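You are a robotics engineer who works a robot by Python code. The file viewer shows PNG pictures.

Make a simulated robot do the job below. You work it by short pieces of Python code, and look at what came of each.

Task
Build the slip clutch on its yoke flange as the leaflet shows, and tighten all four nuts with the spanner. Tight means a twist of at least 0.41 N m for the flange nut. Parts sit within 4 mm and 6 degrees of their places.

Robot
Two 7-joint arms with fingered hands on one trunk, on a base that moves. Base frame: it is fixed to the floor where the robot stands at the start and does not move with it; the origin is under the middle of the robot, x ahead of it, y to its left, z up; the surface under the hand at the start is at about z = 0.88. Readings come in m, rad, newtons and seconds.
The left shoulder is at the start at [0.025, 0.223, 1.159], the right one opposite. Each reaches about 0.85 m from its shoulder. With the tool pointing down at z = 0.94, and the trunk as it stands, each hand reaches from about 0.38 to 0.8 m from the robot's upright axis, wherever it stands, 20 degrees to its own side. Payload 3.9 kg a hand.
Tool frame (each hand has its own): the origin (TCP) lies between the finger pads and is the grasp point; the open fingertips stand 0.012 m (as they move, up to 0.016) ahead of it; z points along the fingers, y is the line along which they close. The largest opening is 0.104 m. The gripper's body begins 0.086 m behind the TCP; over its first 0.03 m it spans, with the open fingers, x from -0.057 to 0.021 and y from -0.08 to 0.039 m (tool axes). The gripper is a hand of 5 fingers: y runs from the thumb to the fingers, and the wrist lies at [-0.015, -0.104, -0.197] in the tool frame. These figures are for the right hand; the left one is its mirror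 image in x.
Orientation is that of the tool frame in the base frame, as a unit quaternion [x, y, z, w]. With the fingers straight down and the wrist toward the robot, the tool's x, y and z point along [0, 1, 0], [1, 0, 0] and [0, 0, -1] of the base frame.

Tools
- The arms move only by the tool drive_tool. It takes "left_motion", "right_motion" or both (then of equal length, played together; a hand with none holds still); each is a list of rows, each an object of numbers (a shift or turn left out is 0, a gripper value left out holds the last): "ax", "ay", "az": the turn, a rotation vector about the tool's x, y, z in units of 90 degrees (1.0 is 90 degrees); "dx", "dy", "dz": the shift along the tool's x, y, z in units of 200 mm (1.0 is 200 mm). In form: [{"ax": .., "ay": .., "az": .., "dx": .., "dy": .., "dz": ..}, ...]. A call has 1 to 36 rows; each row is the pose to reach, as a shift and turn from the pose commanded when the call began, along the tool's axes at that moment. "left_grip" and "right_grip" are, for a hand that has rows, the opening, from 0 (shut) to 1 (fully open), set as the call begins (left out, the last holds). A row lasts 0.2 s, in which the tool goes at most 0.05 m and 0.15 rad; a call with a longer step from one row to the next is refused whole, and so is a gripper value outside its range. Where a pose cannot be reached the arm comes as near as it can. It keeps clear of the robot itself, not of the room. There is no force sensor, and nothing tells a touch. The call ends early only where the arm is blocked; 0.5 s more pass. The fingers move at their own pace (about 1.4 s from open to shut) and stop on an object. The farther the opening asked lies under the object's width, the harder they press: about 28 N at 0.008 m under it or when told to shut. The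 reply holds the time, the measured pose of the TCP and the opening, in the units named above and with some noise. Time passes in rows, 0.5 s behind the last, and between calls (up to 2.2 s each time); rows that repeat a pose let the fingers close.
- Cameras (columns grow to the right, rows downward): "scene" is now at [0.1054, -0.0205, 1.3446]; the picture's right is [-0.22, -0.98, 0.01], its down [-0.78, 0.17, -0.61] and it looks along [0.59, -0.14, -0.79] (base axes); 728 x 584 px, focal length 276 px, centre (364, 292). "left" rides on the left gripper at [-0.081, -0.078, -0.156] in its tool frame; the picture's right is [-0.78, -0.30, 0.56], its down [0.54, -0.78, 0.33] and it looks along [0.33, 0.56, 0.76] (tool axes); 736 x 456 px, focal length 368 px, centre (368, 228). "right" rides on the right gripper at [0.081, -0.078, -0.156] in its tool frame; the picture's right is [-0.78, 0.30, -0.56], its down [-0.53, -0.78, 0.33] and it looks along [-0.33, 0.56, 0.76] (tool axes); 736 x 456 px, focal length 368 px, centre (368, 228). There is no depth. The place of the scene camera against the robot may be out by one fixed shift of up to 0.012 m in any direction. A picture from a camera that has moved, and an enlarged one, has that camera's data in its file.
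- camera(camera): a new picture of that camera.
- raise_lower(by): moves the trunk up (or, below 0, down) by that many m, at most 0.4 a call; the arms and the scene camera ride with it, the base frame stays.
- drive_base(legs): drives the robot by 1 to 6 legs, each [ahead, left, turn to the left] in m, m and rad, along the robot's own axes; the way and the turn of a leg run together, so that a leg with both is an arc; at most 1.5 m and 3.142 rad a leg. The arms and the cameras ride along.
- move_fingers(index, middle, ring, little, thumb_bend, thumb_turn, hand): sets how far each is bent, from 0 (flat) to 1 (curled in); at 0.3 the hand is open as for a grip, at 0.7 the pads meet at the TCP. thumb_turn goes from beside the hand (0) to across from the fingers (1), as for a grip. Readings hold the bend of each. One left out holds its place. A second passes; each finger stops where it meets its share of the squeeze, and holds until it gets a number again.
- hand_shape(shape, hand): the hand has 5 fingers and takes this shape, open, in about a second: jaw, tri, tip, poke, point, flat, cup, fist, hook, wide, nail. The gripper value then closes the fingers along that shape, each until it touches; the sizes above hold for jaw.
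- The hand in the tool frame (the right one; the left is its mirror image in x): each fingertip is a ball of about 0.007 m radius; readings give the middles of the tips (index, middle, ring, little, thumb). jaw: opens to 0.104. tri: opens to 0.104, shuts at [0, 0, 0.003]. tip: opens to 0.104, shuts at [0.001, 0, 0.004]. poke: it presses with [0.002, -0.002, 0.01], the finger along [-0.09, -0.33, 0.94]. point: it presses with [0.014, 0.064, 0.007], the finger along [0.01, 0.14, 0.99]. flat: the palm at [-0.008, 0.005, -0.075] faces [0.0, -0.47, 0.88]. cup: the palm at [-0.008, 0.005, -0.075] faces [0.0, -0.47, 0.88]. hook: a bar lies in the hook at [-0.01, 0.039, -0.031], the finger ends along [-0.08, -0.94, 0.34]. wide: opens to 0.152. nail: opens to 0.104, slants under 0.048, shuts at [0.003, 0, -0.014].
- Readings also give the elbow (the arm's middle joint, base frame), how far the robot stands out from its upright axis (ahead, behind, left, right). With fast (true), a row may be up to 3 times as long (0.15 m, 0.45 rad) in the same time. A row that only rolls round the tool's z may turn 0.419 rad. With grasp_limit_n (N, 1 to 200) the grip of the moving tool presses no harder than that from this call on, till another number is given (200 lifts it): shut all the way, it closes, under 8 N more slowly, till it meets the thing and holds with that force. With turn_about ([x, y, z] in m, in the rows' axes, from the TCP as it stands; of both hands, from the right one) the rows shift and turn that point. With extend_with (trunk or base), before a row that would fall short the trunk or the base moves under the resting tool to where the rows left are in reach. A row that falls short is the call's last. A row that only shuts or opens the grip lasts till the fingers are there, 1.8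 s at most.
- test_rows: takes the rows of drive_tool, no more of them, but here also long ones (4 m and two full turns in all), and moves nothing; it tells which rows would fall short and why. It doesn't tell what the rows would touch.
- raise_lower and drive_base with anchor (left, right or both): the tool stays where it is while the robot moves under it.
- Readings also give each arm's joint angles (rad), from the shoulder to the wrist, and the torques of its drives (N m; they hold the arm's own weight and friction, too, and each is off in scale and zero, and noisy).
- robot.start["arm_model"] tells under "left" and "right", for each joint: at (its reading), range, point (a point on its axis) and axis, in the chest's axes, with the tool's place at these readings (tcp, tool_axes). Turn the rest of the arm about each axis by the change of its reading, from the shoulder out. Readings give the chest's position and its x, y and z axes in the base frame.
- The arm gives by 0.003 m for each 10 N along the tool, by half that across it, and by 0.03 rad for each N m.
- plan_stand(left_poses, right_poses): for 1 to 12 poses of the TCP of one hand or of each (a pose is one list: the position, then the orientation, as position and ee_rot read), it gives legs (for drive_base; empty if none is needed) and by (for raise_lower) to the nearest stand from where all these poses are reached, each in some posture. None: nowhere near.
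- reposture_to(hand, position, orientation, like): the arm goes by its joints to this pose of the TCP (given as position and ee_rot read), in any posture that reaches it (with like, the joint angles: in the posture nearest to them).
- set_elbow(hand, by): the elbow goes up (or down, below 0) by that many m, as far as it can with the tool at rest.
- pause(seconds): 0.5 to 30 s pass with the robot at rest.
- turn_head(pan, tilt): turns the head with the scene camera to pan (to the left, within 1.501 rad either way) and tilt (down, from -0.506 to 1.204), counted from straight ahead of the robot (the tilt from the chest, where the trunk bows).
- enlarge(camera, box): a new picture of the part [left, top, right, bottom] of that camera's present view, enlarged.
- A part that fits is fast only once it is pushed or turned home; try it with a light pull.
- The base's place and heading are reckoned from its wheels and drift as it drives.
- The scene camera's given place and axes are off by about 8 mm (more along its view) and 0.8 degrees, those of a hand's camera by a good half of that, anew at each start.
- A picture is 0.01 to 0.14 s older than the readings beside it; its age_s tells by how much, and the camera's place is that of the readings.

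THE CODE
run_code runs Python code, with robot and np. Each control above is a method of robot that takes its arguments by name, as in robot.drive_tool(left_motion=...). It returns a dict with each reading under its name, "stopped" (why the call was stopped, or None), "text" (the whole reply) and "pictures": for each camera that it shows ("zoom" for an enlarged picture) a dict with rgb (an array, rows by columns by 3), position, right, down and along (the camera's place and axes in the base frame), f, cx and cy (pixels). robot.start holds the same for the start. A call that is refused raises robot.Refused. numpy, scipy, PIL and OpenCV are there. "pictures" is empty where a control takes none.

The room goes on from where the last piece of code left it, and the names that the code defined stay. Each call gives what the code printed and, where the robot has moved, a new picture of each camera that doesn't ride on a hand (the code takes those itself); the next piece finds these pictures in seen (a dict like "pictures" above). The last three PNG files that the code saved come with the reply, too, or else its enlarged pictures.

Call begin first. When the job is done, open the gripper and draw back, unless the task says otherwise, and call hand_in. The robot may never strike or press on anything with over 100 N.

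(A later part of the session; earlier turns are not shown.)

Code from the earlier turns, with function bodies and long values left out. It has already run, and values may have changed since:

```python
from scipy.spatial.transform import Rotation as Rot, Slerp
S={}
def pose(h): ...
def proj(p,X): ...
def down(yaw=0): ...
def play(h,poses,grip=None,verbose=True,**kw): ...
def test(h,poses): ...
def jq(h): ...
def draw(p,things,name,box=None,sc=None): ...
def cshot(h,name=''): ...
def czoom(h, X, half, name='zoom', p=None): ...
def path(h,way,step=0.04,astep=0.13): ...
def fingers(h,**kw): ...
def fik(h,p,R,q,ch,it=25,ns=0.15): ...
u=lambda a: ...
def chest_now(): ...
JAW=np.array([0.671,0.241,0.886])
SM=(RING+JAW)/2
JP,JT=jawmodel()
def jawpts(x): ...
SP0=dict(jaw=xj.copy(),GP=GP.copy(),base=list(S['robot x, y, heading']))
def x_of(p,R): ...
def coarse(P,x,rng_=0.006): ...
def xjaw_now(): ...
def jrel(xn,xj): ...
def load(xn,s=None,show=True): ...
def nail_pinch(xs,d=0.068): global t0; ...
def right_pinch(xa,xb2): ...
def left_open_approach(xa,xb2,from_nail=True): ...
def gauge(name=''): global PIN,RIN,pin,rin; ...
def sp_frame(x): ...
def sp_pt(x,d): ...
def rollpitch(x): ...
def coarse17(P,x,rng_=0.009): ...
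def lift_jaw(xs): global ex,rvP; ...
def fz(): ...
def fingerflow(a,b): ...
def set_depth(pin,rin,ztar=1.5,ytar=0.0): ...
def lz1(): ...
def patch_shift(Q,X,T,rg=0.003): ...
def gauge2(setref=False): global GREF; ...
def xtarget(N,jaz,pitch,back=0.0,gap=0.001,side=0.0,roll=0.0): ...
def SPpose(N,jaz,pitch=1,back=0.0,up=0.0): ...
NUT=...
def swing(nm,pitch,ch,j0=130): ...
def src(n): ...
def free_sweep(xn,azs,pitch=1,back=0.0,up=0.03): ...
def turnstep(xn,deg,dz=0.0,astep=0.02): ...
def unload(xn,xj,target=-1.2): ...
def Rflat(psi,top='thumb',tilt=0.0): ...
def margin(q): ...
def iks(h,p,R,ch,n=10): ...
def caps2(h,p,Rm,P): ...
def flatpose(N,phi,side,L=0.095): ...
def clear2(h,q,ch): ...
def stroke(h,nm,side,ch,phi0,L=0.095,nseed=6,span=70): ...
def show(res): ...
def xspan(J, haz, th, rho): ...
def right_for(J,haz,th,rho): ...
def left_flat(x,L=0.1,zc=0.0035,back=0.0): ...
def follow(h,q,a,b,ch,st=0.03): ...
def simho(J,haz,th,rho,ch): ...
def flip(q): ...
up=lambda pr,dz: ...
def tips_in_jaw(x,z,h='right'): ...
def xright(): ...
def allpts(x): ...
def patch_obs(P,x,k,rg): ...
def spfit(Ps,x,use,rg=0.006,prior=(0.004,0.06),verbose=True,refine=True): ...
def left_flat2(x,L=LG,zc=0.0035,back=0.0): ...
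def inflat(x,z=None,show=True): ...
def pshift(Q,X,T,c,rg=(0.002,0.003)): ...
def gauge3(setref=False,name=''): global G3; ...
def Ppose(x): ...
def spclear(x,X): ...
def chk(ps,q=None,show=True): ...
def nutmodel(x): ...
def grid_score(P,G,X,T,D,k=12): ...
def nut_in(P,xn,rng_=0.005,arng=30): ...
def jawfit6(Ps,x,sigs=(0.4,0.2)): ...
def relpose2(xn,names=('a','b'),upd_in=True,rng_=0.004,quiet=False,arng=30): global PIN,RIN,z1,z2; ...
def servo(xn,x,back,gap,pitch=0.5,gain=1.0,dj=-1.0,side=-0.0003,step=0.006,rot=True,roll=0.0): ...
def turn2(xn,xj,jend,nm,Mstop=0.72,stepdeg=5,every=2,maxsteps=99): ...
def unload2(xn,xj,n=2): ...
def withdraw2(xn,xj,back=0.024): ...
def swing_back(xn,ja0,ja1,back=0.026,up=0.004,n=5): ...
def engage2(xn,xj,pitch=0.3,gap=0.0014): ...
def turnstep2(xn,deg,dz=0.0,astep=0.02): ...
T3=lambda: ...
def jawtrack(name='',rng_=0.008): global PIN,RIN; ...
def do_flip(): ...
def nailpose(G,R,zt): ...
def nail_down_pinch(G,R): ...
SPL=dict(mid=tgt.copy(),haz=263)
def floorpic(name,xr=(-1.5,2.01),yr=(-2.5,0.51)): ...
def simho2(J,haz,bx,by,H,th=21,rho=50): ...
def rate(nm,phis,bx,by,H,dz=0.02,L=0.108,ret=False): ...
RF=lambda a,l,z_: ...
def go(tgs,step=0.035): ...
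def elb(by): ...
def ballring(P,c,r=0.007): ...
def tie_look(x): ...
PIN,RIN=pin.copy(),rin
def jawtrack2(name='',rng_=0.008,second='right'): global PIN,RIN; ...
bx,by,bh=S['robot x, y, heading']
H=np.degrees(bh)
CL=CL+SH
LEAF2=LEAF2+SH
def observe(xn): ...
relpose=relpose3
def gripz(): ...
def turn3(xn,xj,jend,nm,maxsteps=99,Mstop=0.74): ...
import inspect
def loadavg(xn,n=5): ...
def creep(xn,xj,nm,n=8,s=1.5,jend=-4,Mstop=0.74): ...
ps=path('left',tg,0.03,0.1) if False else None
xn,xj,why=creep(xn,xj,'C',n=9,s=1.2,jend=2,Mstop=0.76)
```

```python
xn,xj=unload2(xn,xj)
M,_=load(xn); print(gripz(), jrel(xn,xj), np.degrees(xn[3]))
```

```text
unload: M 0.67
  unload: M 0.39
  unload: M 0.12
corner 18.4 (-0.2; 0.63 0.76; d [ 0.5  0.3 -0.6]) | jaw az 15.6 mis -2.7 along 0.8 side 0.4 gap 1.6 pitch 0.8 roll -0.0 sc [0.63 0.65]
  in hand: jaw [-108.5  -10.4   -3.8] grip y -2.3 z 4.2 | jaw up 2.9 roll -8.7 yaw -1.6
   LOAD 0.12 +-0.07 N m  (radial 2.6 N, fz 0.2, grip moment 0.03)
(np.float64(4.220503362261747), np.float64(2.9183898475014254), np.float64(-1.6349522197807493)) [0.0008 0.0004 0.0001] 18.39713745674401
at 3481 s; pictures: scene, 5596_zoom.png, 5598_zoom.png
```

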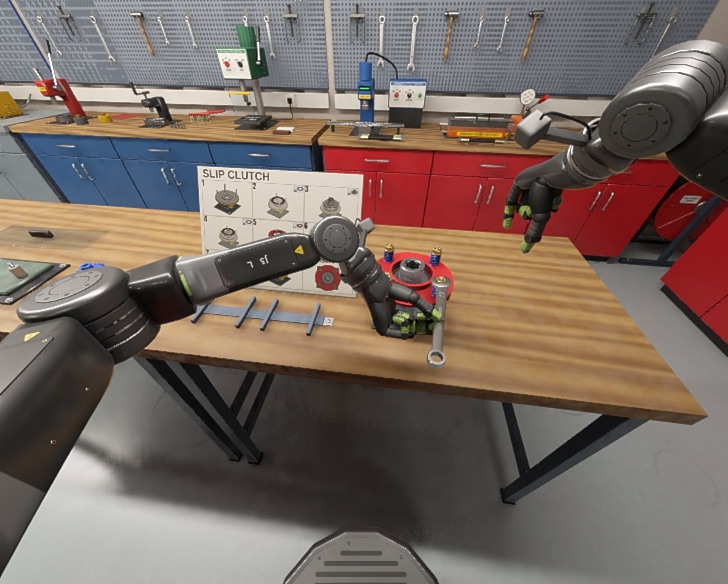

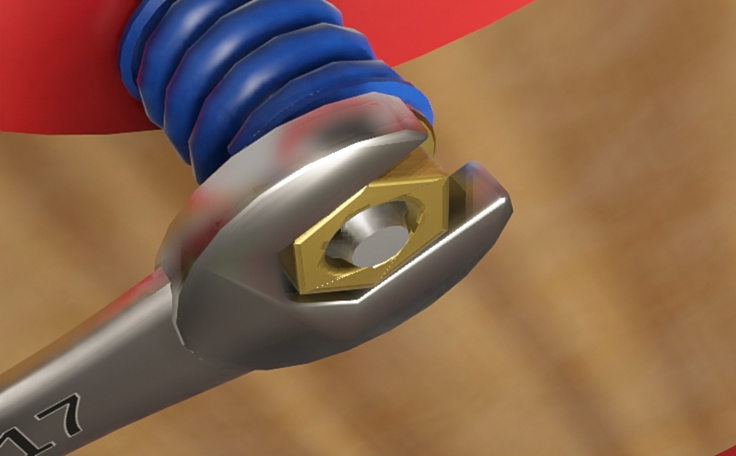

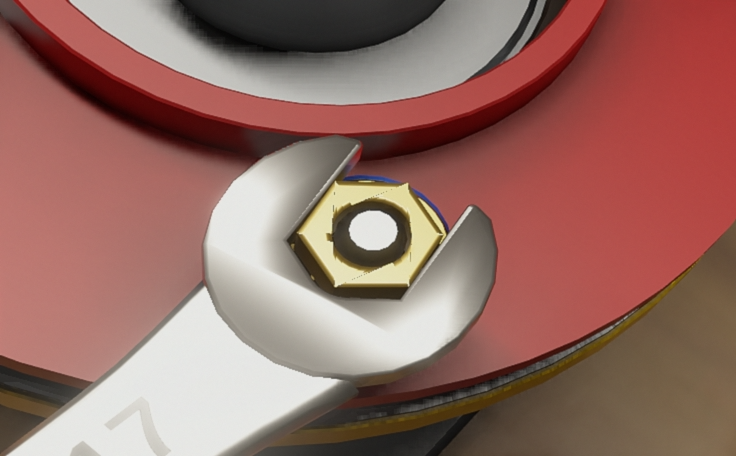

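```python
turnstep(xn,+0.6,astep=0.008); print(load(xn))
xn,xj=relpose(xn,arng=6)
ok=withdraw2(xn,xj); print(ok); NUT['C']=xn.copy()
```

```text
LOAD 0.05 +-0.07 N m  (radial 2.0 N, fz 0.1, grip moment -0.05)
(np.float64(0.04873161926010763), np.float64(1.9993052000844087))
corner 18.2 (-0.5; 0.62 0.76; d [ 1.  -0.6  0. ]) | jaw az 15.5 mis -2.7 along 0.5 side 0.4 gap 1.6 pitch 1.2 roll 0.3 sc [0.59 0.69]
  in hand: jaw [-108.2  -10.7   -2.6] grip y -2.4 z 4.2 | jaw up 3.1 roll -8.7 yaw -1.0
   LOAD 0.03 +-0.07 N m  (radial -2.0 N, fz 0.5, grip moment 0.03)
  SLIP letters along -1.74 out 1.86 | 17 along -2.61 out 10.41 | at grip out -0.71 | sc 0.48 0.50 tips y [ 4.  5. -8.] t 3483.8
True
at 3484 s; pictures: scene, a.png, b.png
```

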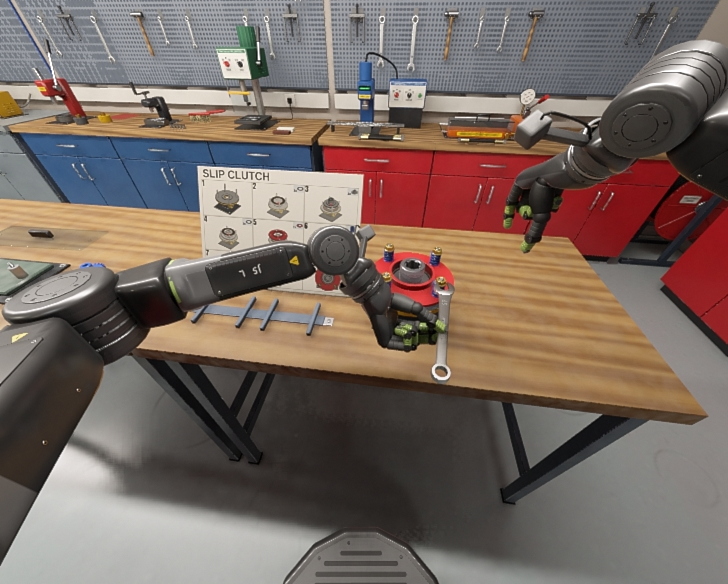

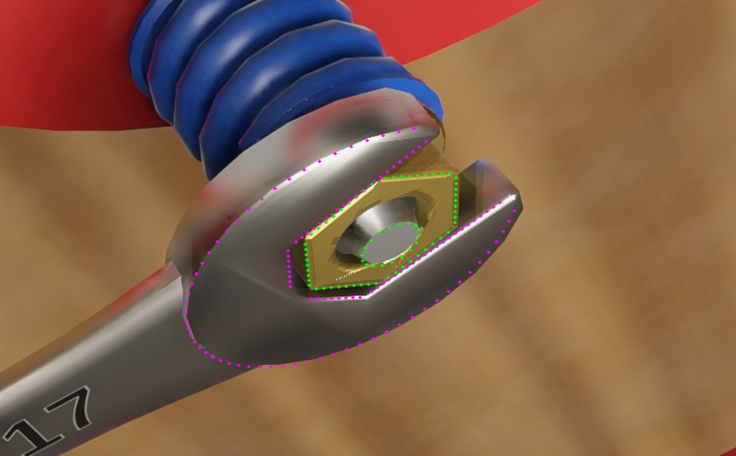

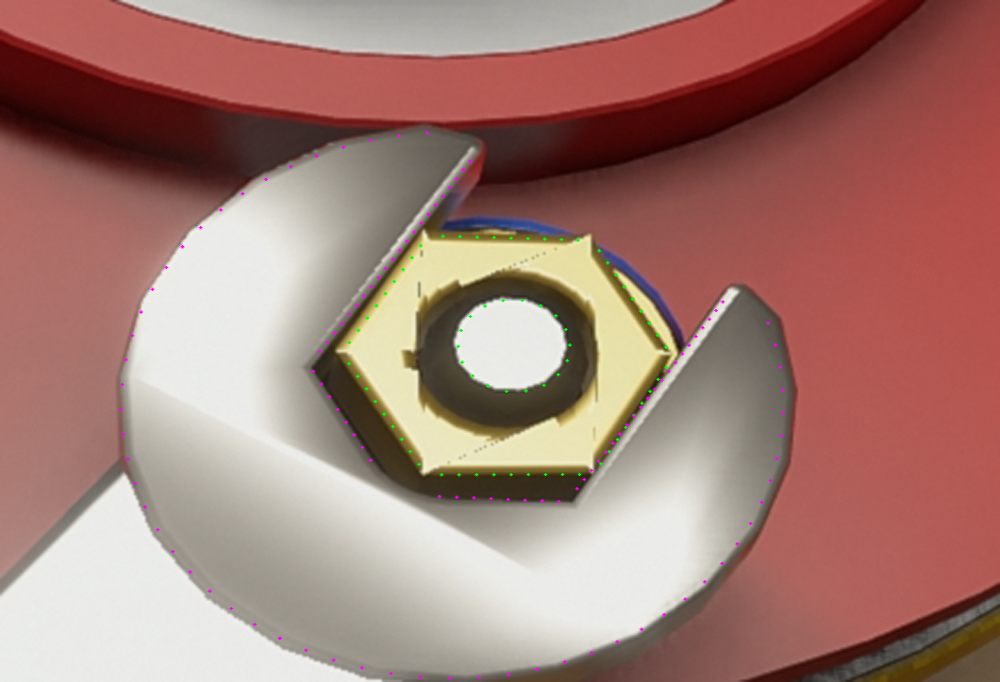

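```python
s=robot.camera(camera='left')
print(s['text'][:3000])
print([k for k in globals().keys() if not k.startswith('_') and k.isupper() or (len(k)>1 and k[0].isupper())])
print('PIN',PIN,'RIN',RIN.as_rotvec(degrees=True) if hasattr(RIN,'as_rotvec') else RIN)
print('SP0',SP0); print('LEAF2',np.shape(LEAF2), np.min(LEAF2,0), np.max(LEAF2,0)); print('CL',np.shape(CL),np.min(CL,0),np.max(CL,0))
```

```text
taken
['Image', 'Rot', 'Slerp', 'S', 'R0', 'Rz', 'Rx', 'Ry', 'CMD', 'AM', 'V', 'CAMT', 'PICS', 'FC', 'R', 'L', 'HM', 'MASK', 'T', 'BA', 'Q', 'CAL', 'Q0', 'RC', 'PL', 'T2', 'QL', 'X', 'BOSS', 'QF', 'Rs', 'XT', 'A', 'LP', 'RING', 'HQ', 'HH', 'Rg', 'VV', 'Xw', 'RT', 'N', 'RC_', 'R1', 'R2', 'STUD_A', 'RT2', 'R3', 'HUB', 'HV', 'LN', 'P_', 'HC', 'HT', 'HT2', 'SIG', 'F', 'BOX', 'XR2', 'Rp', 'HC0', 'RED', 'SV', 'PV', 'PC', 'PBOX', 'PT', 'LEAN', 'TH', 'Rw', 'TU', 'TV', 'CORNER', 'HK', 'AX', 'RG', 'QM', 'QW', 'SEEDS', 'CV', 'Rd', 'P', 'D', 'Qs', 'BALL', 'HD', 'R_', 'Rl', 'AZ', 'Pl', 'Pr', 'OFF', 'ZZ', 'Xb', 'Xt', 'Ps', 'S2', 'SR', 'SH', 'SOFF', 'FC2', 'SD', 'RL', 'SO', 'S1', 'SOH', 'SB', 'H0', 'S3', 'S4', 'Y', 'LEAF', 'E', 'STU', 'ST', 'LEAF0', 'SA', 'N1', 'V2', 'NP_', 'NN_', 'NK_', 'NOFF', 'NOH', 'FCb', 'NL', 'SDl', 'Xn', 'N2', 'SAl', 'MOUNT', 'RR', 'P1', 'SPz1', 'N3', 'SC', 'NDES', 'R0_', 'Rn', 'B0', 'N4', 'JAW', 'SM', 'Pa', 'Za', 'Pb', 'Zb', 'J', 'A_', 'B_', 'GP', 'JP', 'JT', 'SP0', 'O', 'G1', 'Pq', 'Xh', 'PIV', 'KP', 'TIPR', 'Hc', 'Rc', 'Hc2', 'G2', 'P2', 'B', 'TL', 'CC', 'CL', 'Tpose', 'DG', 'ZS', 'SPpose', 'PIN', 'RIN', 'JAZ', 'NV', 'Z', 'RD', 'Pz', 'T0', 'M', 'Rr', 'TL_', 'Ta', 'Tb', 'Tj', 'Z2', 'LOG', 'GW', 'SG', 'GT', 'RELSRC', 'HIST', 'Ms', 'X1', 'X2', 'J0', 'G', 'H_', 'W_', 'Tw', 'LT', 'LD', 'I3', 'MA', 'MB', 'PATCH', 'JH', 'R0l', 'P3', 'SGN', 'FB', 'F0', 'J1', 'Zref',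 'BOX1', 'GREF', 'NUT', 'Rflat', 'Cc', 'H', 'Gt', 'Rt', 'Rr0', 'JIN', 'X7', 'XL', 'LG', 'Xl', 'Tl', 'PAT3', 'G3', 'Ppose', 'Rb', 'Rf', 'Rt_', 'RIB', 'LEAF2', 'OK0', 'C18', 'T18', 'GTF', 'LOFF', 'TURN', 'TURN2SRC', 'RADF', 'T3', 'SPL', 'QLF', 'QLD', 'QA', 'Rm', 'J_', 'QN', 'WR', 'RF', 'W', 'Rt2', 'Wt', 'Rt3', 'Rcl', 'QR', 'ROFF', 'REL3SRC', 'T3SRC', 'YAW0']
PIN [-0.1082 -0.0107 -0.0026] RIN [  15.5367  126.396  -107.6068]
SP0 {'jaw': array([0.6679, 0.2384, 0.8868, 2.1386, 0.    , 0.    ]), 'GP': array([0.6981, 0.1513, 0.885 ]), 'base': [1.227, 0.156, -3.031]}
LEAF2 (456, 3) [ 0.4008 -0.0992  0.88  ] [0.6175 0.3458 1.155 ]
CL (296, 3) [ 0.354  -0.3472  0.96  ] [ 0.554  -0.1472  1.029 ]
at 3484 s; pictures: none, as the robot has not moved
```

```python
print(type(S), S.keys() if hasattr(S,'keys') else S)
for k,v in S.items():
    if k not in ('pictures','text'): print(k, v if not isinstance(v,dict) else {a:(np.round(b,4).tolist() if not isinstance(b,(dict,str,type(None))) else b) for a,b in v.items()})
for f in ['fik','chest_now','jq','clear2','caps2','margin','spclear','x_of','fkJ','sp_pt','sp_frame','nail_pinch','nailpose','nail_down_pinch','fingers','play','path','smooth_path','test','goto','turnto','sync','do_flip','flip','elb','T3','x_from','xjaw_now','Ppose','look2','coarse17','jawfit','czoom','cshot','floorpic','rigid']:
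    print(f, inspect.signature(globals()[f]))
print('SM',np.shape(SM)); print('SPL',np.shape(SPL)); print('JAW',np.shape(JAW)); print('JP',np.shape(JP))
```

```text
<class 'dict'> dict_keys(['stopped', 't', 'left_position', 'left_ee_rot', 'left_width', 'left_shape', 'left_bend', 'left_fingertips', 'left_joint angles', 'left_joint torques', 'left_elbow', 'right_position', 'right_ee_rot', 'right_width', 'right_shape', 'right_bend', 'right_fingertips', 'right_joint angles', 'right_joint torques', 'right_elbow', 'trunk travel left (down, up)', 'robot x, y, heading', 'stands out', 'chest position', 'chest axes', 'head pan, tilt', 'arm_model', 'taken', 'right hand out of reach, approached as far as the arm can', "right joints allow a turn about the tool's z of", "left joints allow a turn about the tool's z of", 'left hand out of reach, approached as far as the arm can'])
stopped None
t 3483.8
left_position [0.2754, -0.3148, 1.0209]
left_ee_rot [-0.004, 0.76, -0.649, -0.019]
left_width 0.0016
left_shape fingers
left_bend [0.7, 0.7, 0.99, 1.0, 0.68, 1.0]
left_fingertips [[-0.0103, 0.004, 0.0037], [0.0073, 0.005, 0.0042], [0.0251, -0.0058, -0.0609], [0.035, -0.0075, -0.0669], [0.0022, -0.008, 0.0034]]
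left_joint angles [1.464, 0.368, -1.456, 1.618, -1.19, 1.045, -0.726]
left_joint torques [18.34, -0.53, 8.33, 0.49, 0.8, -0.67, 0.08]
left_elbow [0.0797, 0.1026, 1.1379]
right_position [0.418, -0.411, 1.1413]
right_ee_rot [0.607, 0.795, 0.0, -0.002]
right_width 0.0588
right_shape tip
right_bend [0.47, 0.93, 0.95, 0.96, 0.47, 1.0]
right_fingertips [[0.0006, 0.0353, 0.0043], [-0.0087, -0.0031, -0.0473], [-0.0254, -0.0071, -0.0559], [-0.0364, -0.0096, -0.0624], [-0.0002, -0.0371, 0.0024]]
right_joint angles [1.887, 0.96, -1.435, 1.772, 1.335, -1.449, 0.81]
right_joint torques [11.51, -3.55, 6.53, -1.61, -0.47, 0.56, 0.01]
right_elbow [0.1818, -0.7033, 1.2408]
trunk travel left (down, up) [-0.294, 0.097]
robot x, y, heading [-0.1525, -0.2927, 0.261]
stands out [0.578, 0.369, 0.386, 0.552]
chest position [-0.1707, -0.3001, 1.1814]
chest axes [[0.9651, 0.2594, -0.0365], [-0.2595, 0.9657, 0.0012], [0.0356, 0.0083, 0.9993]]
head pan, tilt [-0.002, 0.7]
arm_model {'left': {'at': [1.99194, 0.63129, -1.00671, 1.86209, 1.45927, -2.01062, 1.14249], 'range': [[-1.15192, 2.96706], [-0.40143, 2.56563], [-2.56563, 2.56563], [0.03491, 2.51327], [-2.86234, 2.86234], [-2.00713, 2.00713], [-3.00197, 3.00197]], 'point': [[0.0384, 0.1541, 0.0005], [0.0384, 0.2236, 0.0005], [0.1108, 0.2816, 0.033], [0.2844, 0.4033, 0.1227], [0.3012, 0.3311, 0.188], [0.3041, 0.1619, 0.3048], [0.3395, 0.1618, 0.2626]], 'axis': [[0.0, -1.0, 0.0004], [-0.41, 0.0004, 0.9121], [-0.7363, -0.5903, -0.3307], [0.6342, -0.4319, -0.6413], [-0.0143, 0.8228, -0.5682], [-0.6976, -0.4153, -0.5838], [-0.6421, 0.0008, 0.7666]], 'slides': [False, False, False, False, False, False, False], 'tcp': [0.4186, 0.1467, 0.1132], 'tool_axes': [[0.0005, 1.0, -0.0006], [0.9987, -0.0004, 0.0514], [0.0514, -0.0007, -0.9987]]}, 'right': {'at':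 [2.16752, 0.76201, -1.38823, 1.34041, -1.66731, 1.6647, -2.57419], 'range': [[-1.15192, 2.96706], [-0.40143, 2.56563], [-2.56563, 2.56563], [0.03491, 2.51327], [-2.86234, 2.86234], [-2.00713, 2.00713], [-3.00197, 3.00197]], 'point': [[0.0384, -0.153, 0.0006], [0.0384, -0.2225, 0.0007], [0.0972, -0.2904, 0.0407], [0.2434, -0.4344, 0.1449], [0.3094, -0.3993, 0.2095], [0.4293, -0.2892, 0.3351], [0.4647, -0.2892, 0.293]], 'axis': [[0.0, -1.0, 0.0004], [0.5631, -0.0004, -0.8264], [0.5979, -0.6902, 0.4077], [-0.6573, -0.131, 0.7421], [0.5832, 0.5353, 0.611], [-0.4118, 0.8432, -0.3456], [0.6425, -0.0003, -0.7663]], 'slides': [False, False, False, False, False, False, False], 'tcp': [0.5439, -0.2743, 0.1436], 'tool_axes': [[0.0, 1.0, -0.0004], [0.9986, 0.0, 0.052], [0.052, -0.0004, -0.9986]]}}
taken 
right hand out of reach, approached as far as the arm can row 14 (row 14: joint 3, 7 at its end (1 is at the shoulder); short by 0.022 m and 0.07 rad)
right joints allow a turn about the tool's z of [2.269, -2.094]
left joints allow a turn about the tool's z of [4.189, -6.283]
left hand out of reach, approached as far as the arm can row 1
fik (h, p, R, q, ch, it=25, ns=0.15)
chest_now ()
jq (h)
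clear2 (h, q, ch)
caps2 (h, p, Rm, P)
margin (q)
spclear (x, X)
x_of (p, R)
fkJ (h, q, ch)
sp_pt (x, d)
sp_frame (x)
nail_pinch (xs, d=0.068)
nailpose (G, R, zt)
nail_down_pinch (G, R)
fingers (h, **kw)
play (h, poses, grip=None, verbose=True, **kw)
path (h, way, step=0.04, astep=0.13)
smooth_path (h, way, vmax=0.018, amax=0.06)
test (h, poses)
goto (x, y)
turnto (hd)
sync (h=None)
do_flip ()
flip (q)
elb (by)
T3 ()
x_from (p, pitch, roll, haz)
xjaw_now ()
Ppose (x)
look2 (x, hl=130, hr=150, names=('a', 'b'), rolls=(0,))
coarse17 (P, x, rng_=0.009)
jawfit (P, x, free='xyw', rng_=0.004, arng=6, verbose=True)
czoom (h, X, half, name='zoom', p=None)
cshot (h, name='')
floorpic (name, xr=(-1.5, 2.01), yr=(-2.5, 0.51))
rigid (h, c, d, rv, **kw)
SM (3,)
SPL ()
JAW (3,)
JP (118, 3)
at 3484 s; pictures: none, as the robot has not moved
```

```python
ch=chest_now(); q0=jq('left')
print(type(ch), [np.shape(c) for c in ch])
r=fik('left',np.array(S['left_position']),Rot.from_quat(S['left_ee_rot']),q0,ch); print(r)
def Rset(psi,th):
    # fingers toward azimuth psi, pitched down by th, thumb on top/forward
    psi=np.radians(psi); th=np.radians(th)
    f=np.array([np.cos(psi),np.sin(psi),0]); dn=np.array([0,0,-1.])
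    z=f*np.cos(th)+dn*np.sin(th); y=dn*np.cos(th)-f*np.sin(th); x=np.cross(y,z)
    return Rot.from_matrix(np.c_[x,y,z])
Rn=Rot.from_quat(S['left_ee_rot']).as_matrix(); print('now z',Rn[:,2],'y',Rn[:,1],'x',Rn[:,0])
print('spanner axes in hand',RIN.as_matrix())
print(sp_pt(np.array([0,0,0,0,0,0.]),0.1), sp_pt(np.array([0,0,0,0,0,0.]),0.2))
print(JP.min(0),JP.max(0))
print(clear2('left',q0,ch))
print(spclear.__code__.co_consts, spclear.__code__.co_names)
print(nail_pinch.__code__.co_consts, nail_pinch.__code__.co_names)
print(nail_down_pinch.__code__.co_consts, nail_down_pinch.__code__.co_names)
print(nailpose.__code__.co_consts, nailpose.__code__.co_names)
```

```text
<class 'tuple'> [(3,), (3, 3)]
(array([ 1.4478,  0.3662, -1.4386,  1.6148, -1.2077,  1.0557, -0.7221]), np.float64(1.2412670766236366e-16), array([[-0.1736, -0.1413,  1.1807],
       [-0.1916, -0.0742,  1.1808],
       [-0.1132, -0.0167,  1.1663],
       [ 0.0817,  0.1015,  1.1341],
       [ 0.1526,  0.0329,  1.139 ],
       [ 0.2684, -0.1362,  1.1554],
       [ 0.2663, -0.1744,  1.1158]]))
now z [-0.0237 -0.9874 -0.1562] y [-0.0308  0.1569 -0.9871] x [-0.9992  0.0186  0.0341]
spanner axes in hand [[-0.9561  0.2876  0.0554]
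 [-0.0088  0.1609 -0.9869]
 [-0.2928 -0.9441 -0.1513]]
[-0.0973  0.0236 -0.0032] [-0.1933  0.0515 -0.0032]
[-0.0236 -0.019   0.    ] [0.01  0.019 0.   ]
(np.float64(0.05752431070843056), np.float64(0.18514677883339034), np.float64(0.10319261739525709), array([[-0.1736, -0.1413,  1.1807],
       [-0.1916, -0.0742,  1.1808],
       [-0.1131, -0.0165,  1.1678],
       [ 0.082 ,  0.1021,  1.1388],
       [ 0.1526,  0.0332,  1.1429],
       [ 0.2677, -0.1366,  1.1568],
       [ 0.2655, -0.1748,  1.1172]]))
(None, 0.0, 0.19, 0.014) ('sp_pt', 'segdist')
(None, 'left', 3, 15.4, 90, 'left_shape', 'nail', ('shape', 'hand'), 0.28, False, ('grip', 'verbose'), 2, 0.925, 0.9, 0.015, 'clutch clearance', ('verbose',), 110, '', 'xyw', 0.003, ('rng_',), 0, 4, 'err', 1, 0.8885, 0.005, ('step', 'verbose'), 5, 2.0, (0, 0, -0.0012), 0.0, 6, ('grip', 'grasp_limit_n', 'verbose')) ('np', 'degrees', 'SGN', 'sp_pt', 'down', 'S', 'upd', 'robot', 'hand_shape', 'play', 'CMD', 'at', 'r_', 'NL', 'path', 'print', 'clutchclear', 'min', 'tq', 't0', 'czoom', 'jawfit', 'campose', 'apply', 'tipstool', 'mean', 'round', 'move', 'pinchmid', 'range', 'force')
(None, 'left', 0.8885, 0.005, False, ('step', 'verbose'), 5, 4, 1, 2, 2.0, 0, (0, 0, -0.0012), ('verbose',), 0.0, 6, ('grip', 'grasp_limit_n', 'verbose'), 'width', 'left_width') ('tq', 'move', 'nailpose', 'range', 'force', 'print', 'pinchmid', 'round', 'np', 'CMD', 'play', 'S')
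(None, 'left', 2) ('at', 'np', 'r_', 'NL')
at 3484 s; pictures: none, as the robot has not moved
```

```python
hd_=sp_pt(np.zeros(6),0.2)-sp_pt(np.zeros(6),0.1); hd_/=np.linalg.norm(hd_)   # toward ring, jaw frame
hax=-hd_; HOFF=np.degrees(np.arctan2(hax[1],hax[0])); print('handle az in jaw frame',HOFF)
GPJ=sp_pt(np.zeros(6),0.11)
ang=np.linspace(0,2*np.pi,24,endpoint=False)
RINGC=sp_pt(np.zeros(6),0.195)
SPTS=np.r_[JP+[0,0,0.0005],JP+[0,0,-0.0068],RINGC+np.c_[0.0135*np.cos(ang),0.0135*np.sin(ang),0*ang+0.004],RINGC+np.c_[0.0135*np.cos(ang),0.0135*np.sin(ang),0*ang-0.004]]
NH=2*len(JP)
def setpose(G,haz,th,pitch=0.0):
    # G: handle point at 0.11; haz: az ring->jaw; th: roll (far edge down); pitch: jaw end up
    Rs_=Rot.from_euler('z',haz-HOFF,degrees=True)
    a=u(haz) if False else np.array([np.cos(np.radians(haz)),np.sin(np.radians(haz)),0])
    Rs_=Rot.from_rotvec(a*np.radians(th))*Rs_
    side=np.cross(a,[0,0,1.]); Rs_=Rot.from_rotvec(side*np.radians(pitch))*Rs_
    ps=np.array(G)-Rs_.apply(GPJ); R=Rs_*RIN.inv(); p=ps-R.apply(PIN)
    W=ps+Rs_.apply(SPTS)
    return p,R,W
for th in [0,30,45,50,55,60,70]:
    p,R,W=setpose([0.45,-0.55,0.0],90,th)
    tips=p+R.apply(np.array(S['left_fingertips']))
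    print(th,'tool z',R.apply([0,0,1]).round(2),'head low',(W[:NH,2].min()*1000).round(1),'ring low',(W[NH:,2].min()*1000).round(1),'tips low',((tips[:,2]-0.007)*1000).round(1))
def follow(ps,q,ch):
    out=[]
    for p,R in ps:
        q,e,P=fik('left',p,R,q,ch); c=clear2('left',q,ch); out.append((e,margin(q),c[0],c[1],c[2]))
    return q,np.array(out)
def interp(a,b,n):
    sl=Slerp([0,1],Rot.concatenate([a[1],b[1]])); return [(a[0]+(b[0]-a[0])*t,sl(t)) for t in np.linspace(0,1,n+1)[1:]]
cur=(np.array(S['left_position']),Rot.from_quat(S['left_ee_rot']))
for sh in [(0,0),(0.05,-0.15),(0.1,-0.3)]:
  ch2=(ch[0]+np.r_[sh,0],ch[1])
  for G in [(0.40,-0.50),(0.48,-0.52),(0.56,-0.52)]:
    for haz in [45,65,85,105]:
        a=setpose([G[0],G[1],0.96],haz,0)[:2]; b=setpose([G[0],G[1],0.897],haz,55)[:2]
        c0=(cur[0]+np.r_[sh,0],cur[1])
        q,o1=follow(interp(c0,a,10),q0,ch2); q,o2=follow(interp(a,b,8),q,ch2)
        print(sh,G,haz,'err %.3f %.3f'%(o1[:,0].max(),o2[:,0].max()),'margin %.2f %.2f'%(o1[:,1].min(),o2[:,1].min()),'clutch %.3f'%o2[:,2].min(),q.round(2))
```

```text
handle az in jaw frame -16.2
0 tool z [ 0.99 -0.02 -0.15] head low -3.6 ring low -4.0 tips low [-13.8 -13.9   7.6  10.8  -1.2]
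30 tool z [ 0.78 -0.02 -0.63] head low -11.0 ring low -10.2 tips low [-12.2 -12.3  37.7  43.3  -2. ]
45 tool z [ 0.59 -0.02 -0.81] head low -13.7 ring low -12.4 tips low [-10.8 -11.   48.7  55.   -2.9]
50 tool z [ 0.52 -0.02 -0.85] head low -14.4 ring low -12.9 tips low [-10.3 -10.5  51.5  57.9  -3.3]
55 tool z [ 0.44 -0.02 -0.9 ] head low -15.0 ring low -13.4 tips low [-9.7 -9.9 53.9 60.4 -3.7]
60 tool z [ 0.36 -0.02 -0.93] head low -15.4 ring low -13.7 tips low [-9.2 -9.4 55.8 62.4 -4.1]
70 tool z [ 0.2  -0.02 -0.98] head low -16.0 ring low -14.1 tips low [-8.  -8.2 58.2 64.7 -5. ]
(0, 0) (0.4, -0.5) 45 err 0.000 0.358 margin 0.11 0.00 clutch -0.037 [ 1.49 -0.4  -1.57  0.43 -1.62  1.68  0.16]
(0, 0) (0.4, -0.5) 65 err 0.015 0.364 margin 0.00 0.00 clutch -0.035 [ 1.48 -0.4  -1.54  0.43 -1.6   1.65  0.51]
(0, 0) (0.4, -0.5) 85 err 0.144 0.374 margin 0.00 0.00 clutch -0.027 [ 1.47 -0.4  -1.52  0.43 -1.58  1.61  0.85]
(0, 0) (0.4, -0.5) 105 err 0.302 0.369 margin 0.00 0.00 clutch -0.039 [ 1.48 -0.4  -1.49  0.03 -1.58  1.55  0.98]
(0, 0) (0.48, -0.52) 45 err 0.150 0.376 margin 0.00 0.00 clutch -0.040 [ 1.51 -0.28 -1.6   0.43 -1.59  1.63  0.16]
(0, 0) (0.48, -0.52) 65 err 0.200 0.388 margin 0.00 0.00 clutch -0.039 [ 1.5  -0.4  -1.56  0.03 -1.59  1.62  0.3 ]
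(0, 0) (0.48, -0.52) 85 err 0.338 0.416 margin 0.00 0.00 clutch -0.038 [ 1.49 -0.4  -1.52  0.03 -1.59  1.58  0.65]
(0, 0) (0.48, -0.52) 105 err 0.433 0.461 margin 0.00 0.00 clutch -0.041 [ 1.48 -0.4  -1.49  0.03 -1.6   1.52  0.99]
(0, 0) (0.56, -0.52) 45 err 0.294 0.394 margin 0.00 0.00 clutch -0.040 [ 1.52 -0.4  -1.64  0.03 -1.55  1.59 -0.07]
(0, 0) (0.56, -0.52) 65 err 1.032 0.393 margin 0.00 0.00 clutch -0.040 [ 1.51 -0.25 -1.59  0.43 -1.55  1.57  0.48]
(0, 0) (0.56, -0.52) 85 err 0.430 0.438 margin 0.00 0.00 clutch -0.041 [ 1.49 -0.25 -1.54  0.43 -1.58  1.54  0.82]
(0, 0) (0.56, -0.52) 105 err 0.511 0.479 margin 0.00 0.00 clutch -0.040 [ 1.47 -0.4  -1.54  0.09 -1.53  1.43  0.96]
(0.05, -0.15) (0.4, -0.5) 45 err 0.000 0.025 margin 0.61 0.00 clutch 0.026 [ 1.53 -0.4  -1.7   0.63 -1.48  1.64  0.06]
(0.05, -0.15) (0.4, -0.5) 65 err 0.000 0.030 margin 0.41 0.00 clutch 0.061 [ 1.52 -0.4  -1.68  0.61 -1.45  1.62  0.39]
(0.05, -0.15) (0.4, -0.5) 85 err 0.000 0.033 margin 0.28 0.00 clutch 0.049 [ 1.51 -0.4  -1.65  0.6  -1.43  1.59  0.73]
(0.05, -0.15) (0.4, -0.5) 105 err 0.000 0.034 margin 0.07 0.00 clutch 0.058 [ 1.5  -0.4  -1.62  0.58 -1.43  1.54  1.07]
(0.05, -0.15) (0.48, -0.52) 45 err 0.000 0.203 margin 0.44 0.00 clutch -0.014 [ 1.51 -0.34 -1.6   0.43 -1.6   1.66 -0.05]
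(0.05, -0.15) (0.48, -0.52) 65 err 0.000 0.209 margin 0.35 0.00 clutch -0.016 [ 1.5  -0.33 -1.57  0.43 -1.57  1.65  0.3 ]
(0.05, -0.15) (0.48, -0.52) 85 err 0.000 0.219 margin 0.17 0.00 clutch -0.017 [ 1.49 -0.32 -1.54  0.43 -1.55  1.61  0.64]
(0.05, -0.15) (0.48, -0.52) 105 err 0.034 0.231 margin 0.00 0.00 clutch -0.020 [ 1.49 -0.4  -1.51  0.03 -1.55  1.57  0.78]
(0.05, -0.15) (0.56, -0.52) 45 err 0.000 0.209 margin 0.22 0.00 clutch -0.017 [ 1.53 -0.24 -1.63  0.43 -1.57  1.62 -0.07]
(0.05, -0.15) (0.56, -0.52) 65 err 0.000 0.228 margin 0.18 0.00 clutch -0.021 [ 1.52 -0.4  -1.59  0.03 -1.56  1.62  0.06]
(0.05, -0.15) (0.56, -0.52) 85 err 0.000 0.236 margin 0.01 0.00 clutch -0.022 [ 1.5  -0.24 -1.54  0.43 -1.56  1.58  0.62]
(0.05, -0.15) (0.56, -0.52) 105 err 0.193 0.285 margin 0.00 0.00 clutch -0.040 [ 1.49 -0.24 -1.51  0.43 -1.56  1.54  0.96]
(0.1, -0.3) (0.4, -0.5) 45 err 0.000 0.000 margin 0.49 0.49 clutch 0.026 [ 1.65  0.12 -1.81  1.38 -1.4   1.52  0.23]
(0.1, -0.3) (0.4, -0.5) 65 err 0.000 0.000 margin 0.38 0.43 clutch 0.066 [ 1.63  0.12 -1.78  1.37 -1.37  1.5   0.56]
(0.1, -0.3) (0.4, -0.5) 85 err 0.000 0.000 margin 0.27 0.43 clutch 0.074 [ 1.6   0.12 -1.75  1.37 -1.36  1.47  0.9 ]
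(0.1, -0.3) (0.4, -0.5) 105 err 0.000 0.000 margin 0.31 0.53 clutch 0.084 [ 1.58  0.13 -1.72  1.36 -1.37  1.43  1.24]
(0.1, -0.3) (0.48, -0.52) 45 err 0.000 0.000 margin 0.80 0.27 clutch 0.041 [ 1.58 -0.13 -1.76  0.83 -1.43  1.6  -0.06]
(0.1, -0.3) (0.48, -0.52) 65 err 0.000 0.000 margin 0.51 0.27 clutch 0.046 [ 1.57 -0.14 -1.74  0.81 -1.4   1.6   0.28]
(0.1, -0.3) (0.48, -0.52) 85 err 0.000 0.000 margin 0.37 0.26 clutch 0.088 [ 1.55 -0.14 -1.71  0.8  -1.37  1.57  0.61]
(0.1, -0.3) (0.48, -0.52) 105 err 0.000 0.000 margin 0.38 0.26 clutch 0.095 [ 1.54 -0.14 -1.67  0.79 -1.37  1.53  0.95]
(0.1, -0.3) (0.56, -0.52) 45 err 0.000 0.051 margin 0.72 0.00 clutch 0.041 [ 1.53 -0.24 -1.65  0.43 -1.56  1.64 -0.29]
(0.1, -0.3) (0.56, -0.52) 65 err 0.000 0.053 margin 0.69 0.00 clutch 0.060 [ 1.53 -0.23 -1.63  0.43 -1.52  1.64  0.06]
(0.1, -0.3) (0.56, -0.52) 85 err 0.000 0.056 margin 0.49 0.00 clutch 0.061 [ 1.52 -0.23 -1.59  0.43 -1.5   1.62  0.4 ]
(0.1, -0.3) (0.56, -0.52) 105 err 0.000 0.065 margin 0.36 0.00 clutch 0.068 [ 1.51 -0.23 -1.55  0.43 -1.49  1.58  0.75]
at 3484 s; pictures: none, as the robot has not moved
```

```python
for sh in [(0.11,-0.36),(0.125,-0.42)]:
  ch2=(ch[0]+np.r_[sh,0],ch[1])
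  bxy=np.array([bx,by])+sh; e0=np.array([0.25,-0.23]); e1=np.array([0.33,-0.81]); d=(e1-e0)/np.linalg.norm(e1-e0); print('base',bxy,'edge dist',abs(np.cross(d,bxy-e0)))
  for G in [(0.52,-0.55),(0.55,-0.55)]:
    for haz in [90,106]:
        a0=setpose([0.37,-0.47,1.0],50,0)[:2]; a=setpose([G[0],G[1],0.96],haz,0)[:2]; b=setpose([G[0],G[1],0.895],haz,50)[:2]
        q,o0=follow(interp(cur,a0,8),q0,ch)
        mm=[]
        for t in np.linspace(0,1,7)[1:]:
            q,o=follow([a0],q,(ch[0]+t*np.r_[sh,0],ch[1])); mm.append(o[0])
        mm=np.array(mm)
        q,o1=follow(interp(a0,a,10),q,ch2); q,o2=follow(interp(a,b,8),q,ch2)
        print(sh,G,haz,'err',[round(x[:,0].max(),3) for x in (o0,mm,o1,o2)],'margin',[round(x[:,1].min(),2) for x in (o0,mm,o1,o2)],'clutch',[round(x[:,2].min(),3) for x in (o0,mm,o1,o2)],'table',[round(x[:,4].min(),3) for x in (o1,o2)],q.round(2))
```

```text
base [-0.0425 -0.6527] edge dist 0.3475133080735394
(0.11, -0.36) (0.52, -0.55) 90 err [np.float64(0.0), np.float64(0.0), np.float64(0.0), np.float64(0.0)] margin [np.float64(0.22), np.float64(0.31), np.float64(0.32), np.float64(0.3)] clutch [np.float64(0.051), np.float64(0.077), np.float64(0.067), np.float64(0.116)] table [np.float64(0.039), np.float64(-0.001)] [ 1.54 -0.1  -1.68  0.76 -1.45  1.51  0.63]
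(0.11, -0.36) (0.52, -0.55) 106 err [np.float64(0.0), np.float64(0.0), np.float64(0.0), np.float64(0.0)] margin [np.float64(0.22), np.float64(0.31), np.float64(0.31), np.float64(0.28)] clutch [np.float64(0.051), np.float64(0.077), np.float64(0.076), np.float64(0.122)] table [np.float64(0.039), np.float64(-0.001)] [ 1.53 -0.12 -1.66  0.73 -1.46  1.49  0.9 ]
(0.11, -0.36) (0.55, -0.55) 90 err [np.float64(0.0), np.float64(0.0), np.float64(0.0), np.float64(0.0)] margin [np.float64(0.22), np.float64(0.31), np.float64(0.34), np.float64(0.08)] clutch [np.float64(0.051), np.float64(0.077), np.float64(0.059), np.float64(0.112)] table [np.float64(0.039), np.float64(-0.001)] [ 1.51 -0.32 -1.61  0.28 -1.51  1.55  0.37]
(0.11, -0.36) (0.55, -0.55) 106 err [np.float64(0.0), np.float64(0.0), np.float64(0.0), np.float64(0.001)] margin [np.float64(0.22), np.float64(0.31), np.float64(0.32), np.float64(0.0)] clutch [np.float64(0.051), np.float64(0.077), np.float64(0.072), np.float64(0.125)] table [np.float64(0.039), np.float64(-0.001)] [ 1.5  -0.4  -1.58  0.13 -1.52  1.54  0.58]
base [-0.0275 -0.7127] edge dist 0.34085223496310907
(0.125, -0.42) (0.52, -0.55) 90 err [np.float64(0.0), np.float64(0.0), np.float64(0.0), np.float64(0.0)] margin [np.float64(0.22), np.float64(0.32), np.float64(0.33), np.float64(0.5)] clutch [np.float64(0.051), np.float64(0.077), np.float64(0.067), np.float64(0.116)] table [np.float64(0.039), np.float64(-0.001)] [ 1.56  0.09 -1.7   0.97 -1.44  1.49  0.64]
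(0.125, -0.42) (0.52, -0.55) 106 err [np.float64(0.0), np.float64(0.0), np.float64(0.0), np.float64(0.0)] margin [np.float64(0.22), np.float64(0.32), np.float64(0.31), np.float64(0.48)] clutch [np.float64(0.051), np.float64(0.077), np.float64(0.076), np.float64(0.122)] table [np.float64(0.039), np.float64(-0.001)] [ 1.55  0.08 -1.68  0.95 -1.44  1.47  0.91]
(0.125, -0.42) (0.55, -0.55) 90 err [np.float64(0.0), np.float64(0.0), np.float64(0.0), np.float64(0.0)] margin [np.float64(0.22), np.float64(0.32), np.float64(0.34), np.float64(0.37)] clutch [np.float64(0.051), np.float64(0.077), np.float64(0.059), np.float64(0.112)] table [np.float64(0.039), np.float64(-0.001)] [ 1.53 -0.03 -1.67  0.7  -1.46  1.52  0.49]
(0.125, -0.42) (0.55, -0.55) 106 err [np.float64(0.0), np.float64(0.0), np.float64(0.0), np.float64(0.0)] margin [np.float64(0.22), np.float64(0.32), np.float64(0.33), np.float64(0.35)] clutch [np.float64(0.051), np.float64(0.077), np.float64(0.072), np.float64(0.125)] table [np.float64(0.039), np.float64(-0.001)] [ 1.53 -0.05 -1.65  0.67 -1.46  1.5   0.76]
at 3484 s; pictures: none, as the robot has not moved
```

```python
ps=path('right',[(RF(0.45,-0.42,1.2),down(H))],0.04,0.12); print(test('right',ps))
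play('right',ps,verbose=False)
a0=setpose([0.37,-0.47,1.0],50,0)[:2]
a00=setpose([0.305,-0.40,1.02],25,0)[:2]
go([a00,a0])
print(gauge3())
```

```text
Traceback (most recent call last):
  File "code503", line 1, in <module>
    ps=path('right',[(RF(0.45,-0.42,1.2),down(H))],0.04,0.12); print(test('right',ps))
  File "code60", line 6, in path
    for b in way: b=(np.array(b[0],float),b[1]); ps+=interp(a,b,step,astep); a=b
                                                     ~~~~~~^^^^^^^^^^^^^^^^
TypeError: interp() takes 3 positional arguments but 4 were given
at 3484 s; pictures: none, as the robot has not moved
```

```python
interpn=interp
def interp(a,b,step=0.04,astep=0.13):
    n=max(1,int(np.ceil(np.linalg.norm(np.array(b[0])-a[0])/step)),int(np.ceil((a[1].inv()*b[1]).magnitude()/astep)))
    return interpn((np.array(a[0],float),a[1]),(np.array(b[0],float),b[1]),n)
users=[k for k,v in globals().items() if inspect.isfunction(v) and ('interp' in v.__code__.co_names or 'follow' in v.__code__.co_names)]
print(users)
ps=path('right',[(RF(0.45,-0.42,1.2),down(H))],0.04,0.12); print(len(ps),test('right',ps))
play('right',ps,verbose=False)
a0=setpose([0.37,-0.47,1.0],50,0)[:2]
a00=setpose([0.305,-0.40,1.02],25,0)[:2]
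go([a00,a0])
print(gauge3())
```

```text
['move', 'path', 'move2', 'yawrange', 'evalstand', 'swing', 'simho', 'simho2']
5 every row is in reach
right fingertips at the last pose, as now bent (base frame): [[0.426, -0.573, 1.195], [0.39, -0.591, 1.246], [0.391, -0.609, 1.255], [0.392, -0.62, 1.261], [0.356, -0.592, 1.196]]
every row is in reach
 clutch 0.056 leaflet 0.192 [ 1.52 -0.17 -1.62  1.44 -2.17  0.9   0.85] [0.1336, -0.0609, 1.1496]
Traceback (most recent call last):
  File "code504", line 12, in <module>
    print(gauge3())
          ~~~~~~^^
  File "code387", line 16, in gauge3
    dl,d7=o[0][0]-G3['s'][0],o[1][0]-G3['s'][1]; t=tipstool('left')*1000
                                                   ~~~~~~~~^^^^^^^^
  File "code177", line 5, in tipstool
    p,R_=pose(h); return R_.inv().apply(tips(h)-p)
                                        ~~~~^^^
TypeError: 'numpy.ndarray' object is not callable
at 3488 s; pictures: scene, 5614_zoom.png
```

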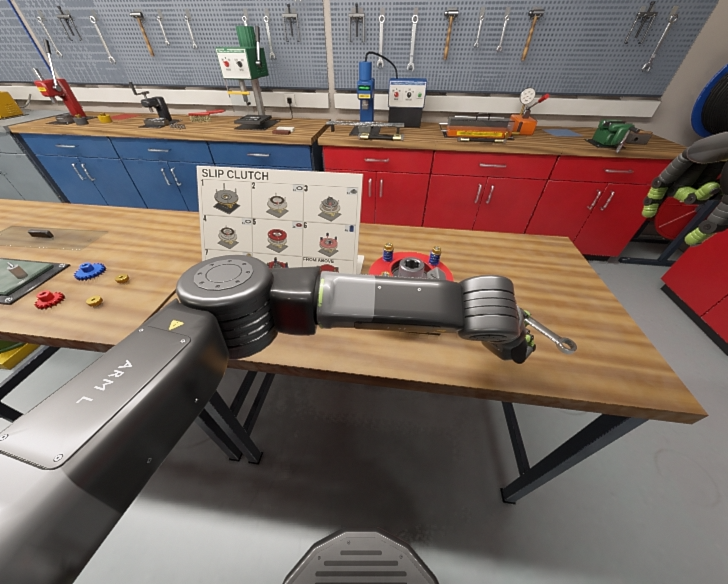

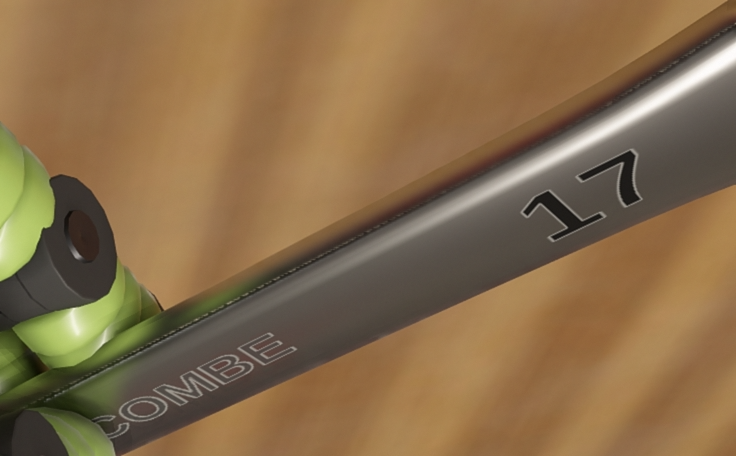

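```python
def tips(h):
    p,R_=pose(h); return p+R_.apply(np.array(S[h+'_fingertips']))
over=['m','s','k','v','r','f','ch','q0','Rset','Rn','hd_','hax','ang','th','p','R','W','follow','cur','sh','ch2','G','haz','a','b','c0','q','o1','o2','e0','e1','d','a0','o0','mm','t','o','tg','ps','ok','M','creep','setpose']
import dis
bad={}
for kk,vv in list(globals().items()):
    if inspect.isfunction(vv):
        gs={i.argval for i in dis.get_instructions(vv) if i.opname=='LOAD_GLOBAL'}&set(over)
        if gs: bad[kk]=gs
print(bad)
print(gauge3())
x=xjaw_now(); print(x)
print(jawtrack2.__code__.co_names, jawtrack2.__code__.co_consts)
```

```text
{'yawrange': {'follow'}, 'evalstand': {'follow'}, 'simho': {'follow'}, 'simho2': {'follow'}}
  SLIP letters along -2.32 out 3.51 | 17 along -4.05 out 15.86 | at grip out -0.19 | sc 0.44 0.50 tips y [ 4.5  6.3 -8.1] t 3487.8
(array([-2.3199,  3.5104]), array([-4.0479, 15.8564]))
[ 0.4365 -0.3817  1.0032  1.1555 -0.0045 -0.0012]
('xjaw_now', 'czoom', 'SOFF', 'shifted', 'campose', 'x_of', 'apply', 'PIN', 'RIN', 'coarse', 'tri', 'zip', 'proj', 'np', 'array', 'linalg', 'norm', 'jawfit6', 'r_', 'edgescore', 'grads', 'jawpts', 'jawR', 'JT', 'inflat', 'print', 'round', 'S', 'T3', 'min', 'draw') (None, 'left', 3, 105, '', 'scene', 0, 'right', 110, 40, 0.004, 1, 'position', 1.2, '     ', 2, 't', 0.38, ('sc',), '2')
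at 3488 s; pictures: 5616_zoom.png
```

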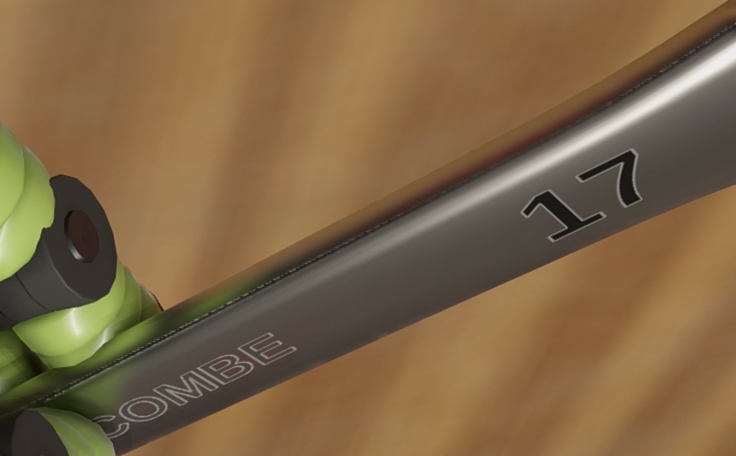

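```python
followp=follow
fingers('left',thumb_turn=0.99)
print(gauge3()); print(S['left_bend'], np.array(S['left_fingertips'])*1000)
```

```text
SLIP letters along -4.06 out -0.68 | 17 along -1.94 out 19.83 | at grip out -6.84 | sc 0.22 0.07 tips y [ 7.2  2.5 -8.3] t 3488.7
(array([-4.062, -0.683]), array([-1.9416, 19.8275]))
[0.67, 0.71, 0.99, 1.0, 0.68, 0.99] [[-10.1   7.2   5.2]
 [  7.3   2.5   3.5]
 [ 25.1  -5.8 -60.9]
 [ 35.   -7.5 -66.9]
 [ -6.   -8.3   2.1]]
at 3489 s; pictures: scene, 5618_zoom.png
```

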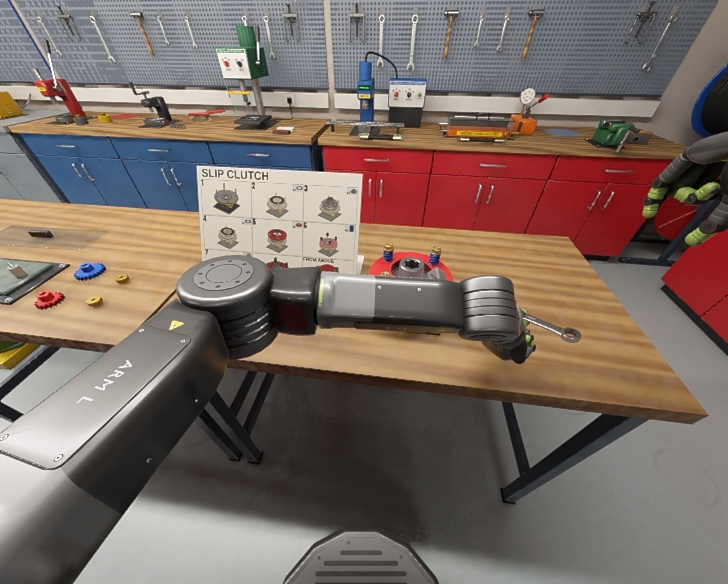

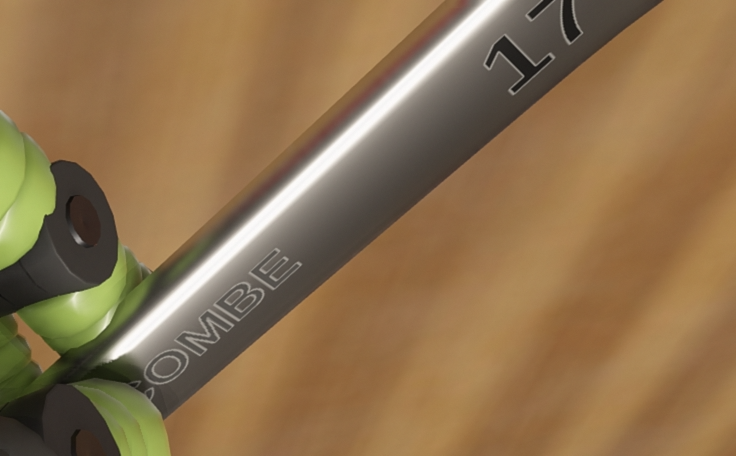

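```python
print(T3())
P=cshot('left','a')
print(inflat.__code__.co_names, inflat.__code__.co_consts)
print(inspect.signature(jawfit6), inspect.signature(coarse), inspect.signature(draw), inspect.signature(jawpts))
```

```text
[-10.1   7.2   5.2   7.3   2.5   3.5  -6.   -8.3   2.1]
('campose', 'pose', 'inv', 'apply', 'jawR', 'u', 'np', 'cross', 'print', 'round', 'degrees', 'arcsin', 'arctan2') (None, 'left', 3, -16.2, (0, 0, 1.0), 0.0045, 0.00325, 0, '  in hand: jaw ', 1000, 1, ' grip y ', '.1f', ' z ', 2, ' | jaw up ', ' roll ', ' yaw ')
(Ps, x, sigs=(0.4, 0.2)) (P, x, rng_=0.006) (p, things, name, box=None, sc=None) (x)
at 3489 s; pictures: a.png
```

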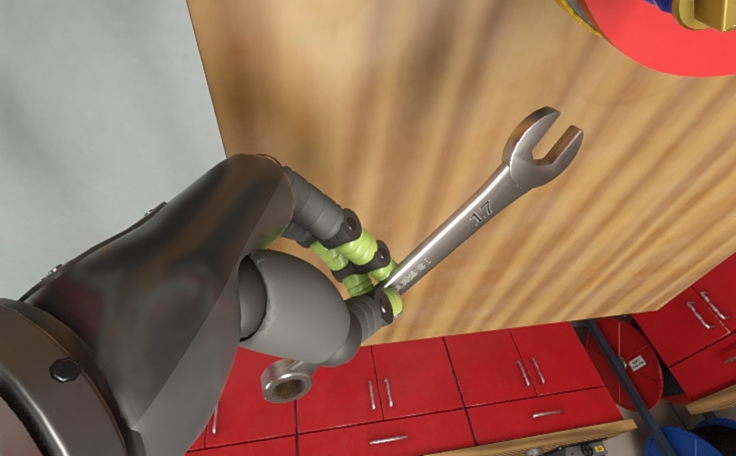

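```python
from scipy.optimize import least_squares
def inhand_from_px(P,jpx,rpx=None,show=True,roll=None):
    global PIN,RIN
    ph,Rh=pose('left'); g=PIN+RIN.apply(GPJ)
    def mk(v):
        Rr_=Rot.from_rotvec([0,v[0],v[1]])*RIN; Pp=g+np.array([v[2],v[3],v[4]])-Rr_.apply(GPJ); return Pp,Rr_
    def res(v):
        Pp,Rr_=mk(v); r_=list(np.array(proj(P,ph+Rh.apply(Pp)))-jpx)
        if rpx is not None: r_+=list((np.array(proj(P,ph+Rh.apply(Pp+Rr_.apply(RINGC+[0,0,0.004]))))-rpx)*0.3)
        return np.r_[r_,v[2]/0.001,v[3]/0.0005,v[4]/0.0005]
    o=least_squares(res,np.zeros(5),x_scale=[.1,.1,.001,.001,.001]); print('d',np.degrees(o.x[:2]).round(1),(o.x[2:]*1000).round(1),'res',o.fun.round(1))
    return mk(o.x)
Pn,Rn_=inhand_from_px(P,np.array([553,141.]),np.array([288,387.]))
ph,Rh=pose('left'); x=x_of(ph+Rh.apply(Pn),Rh*Rn_); print(x); inflat(x)
z=czoom('left',x[:3],105,'')
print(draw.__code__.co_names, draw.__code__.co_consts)
xf=jawfit6([z],x); print(xf)
```

```text
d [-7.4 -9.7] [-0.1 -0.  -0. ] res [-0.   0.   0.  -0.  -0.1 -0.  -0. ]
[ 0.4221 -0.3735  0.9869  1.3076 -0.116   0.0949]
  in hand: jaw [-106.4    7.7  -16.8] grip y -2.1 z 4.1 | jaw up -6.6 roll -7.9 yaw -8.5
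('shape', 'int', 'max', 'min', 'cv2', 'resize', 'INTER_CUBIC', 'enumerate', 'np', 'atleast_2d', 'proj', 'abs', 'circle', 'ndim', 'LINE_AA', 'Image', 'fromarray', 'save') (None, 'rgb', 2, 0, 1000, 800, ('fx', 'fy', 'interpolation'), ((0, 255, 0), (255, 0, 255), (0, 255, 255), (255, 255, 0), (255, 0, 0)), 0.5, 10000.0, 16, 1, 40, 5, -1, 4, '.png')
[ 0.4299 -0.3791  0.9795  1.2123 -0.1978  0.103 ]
at 3489 s; pictures: 5622_zoom.png
```

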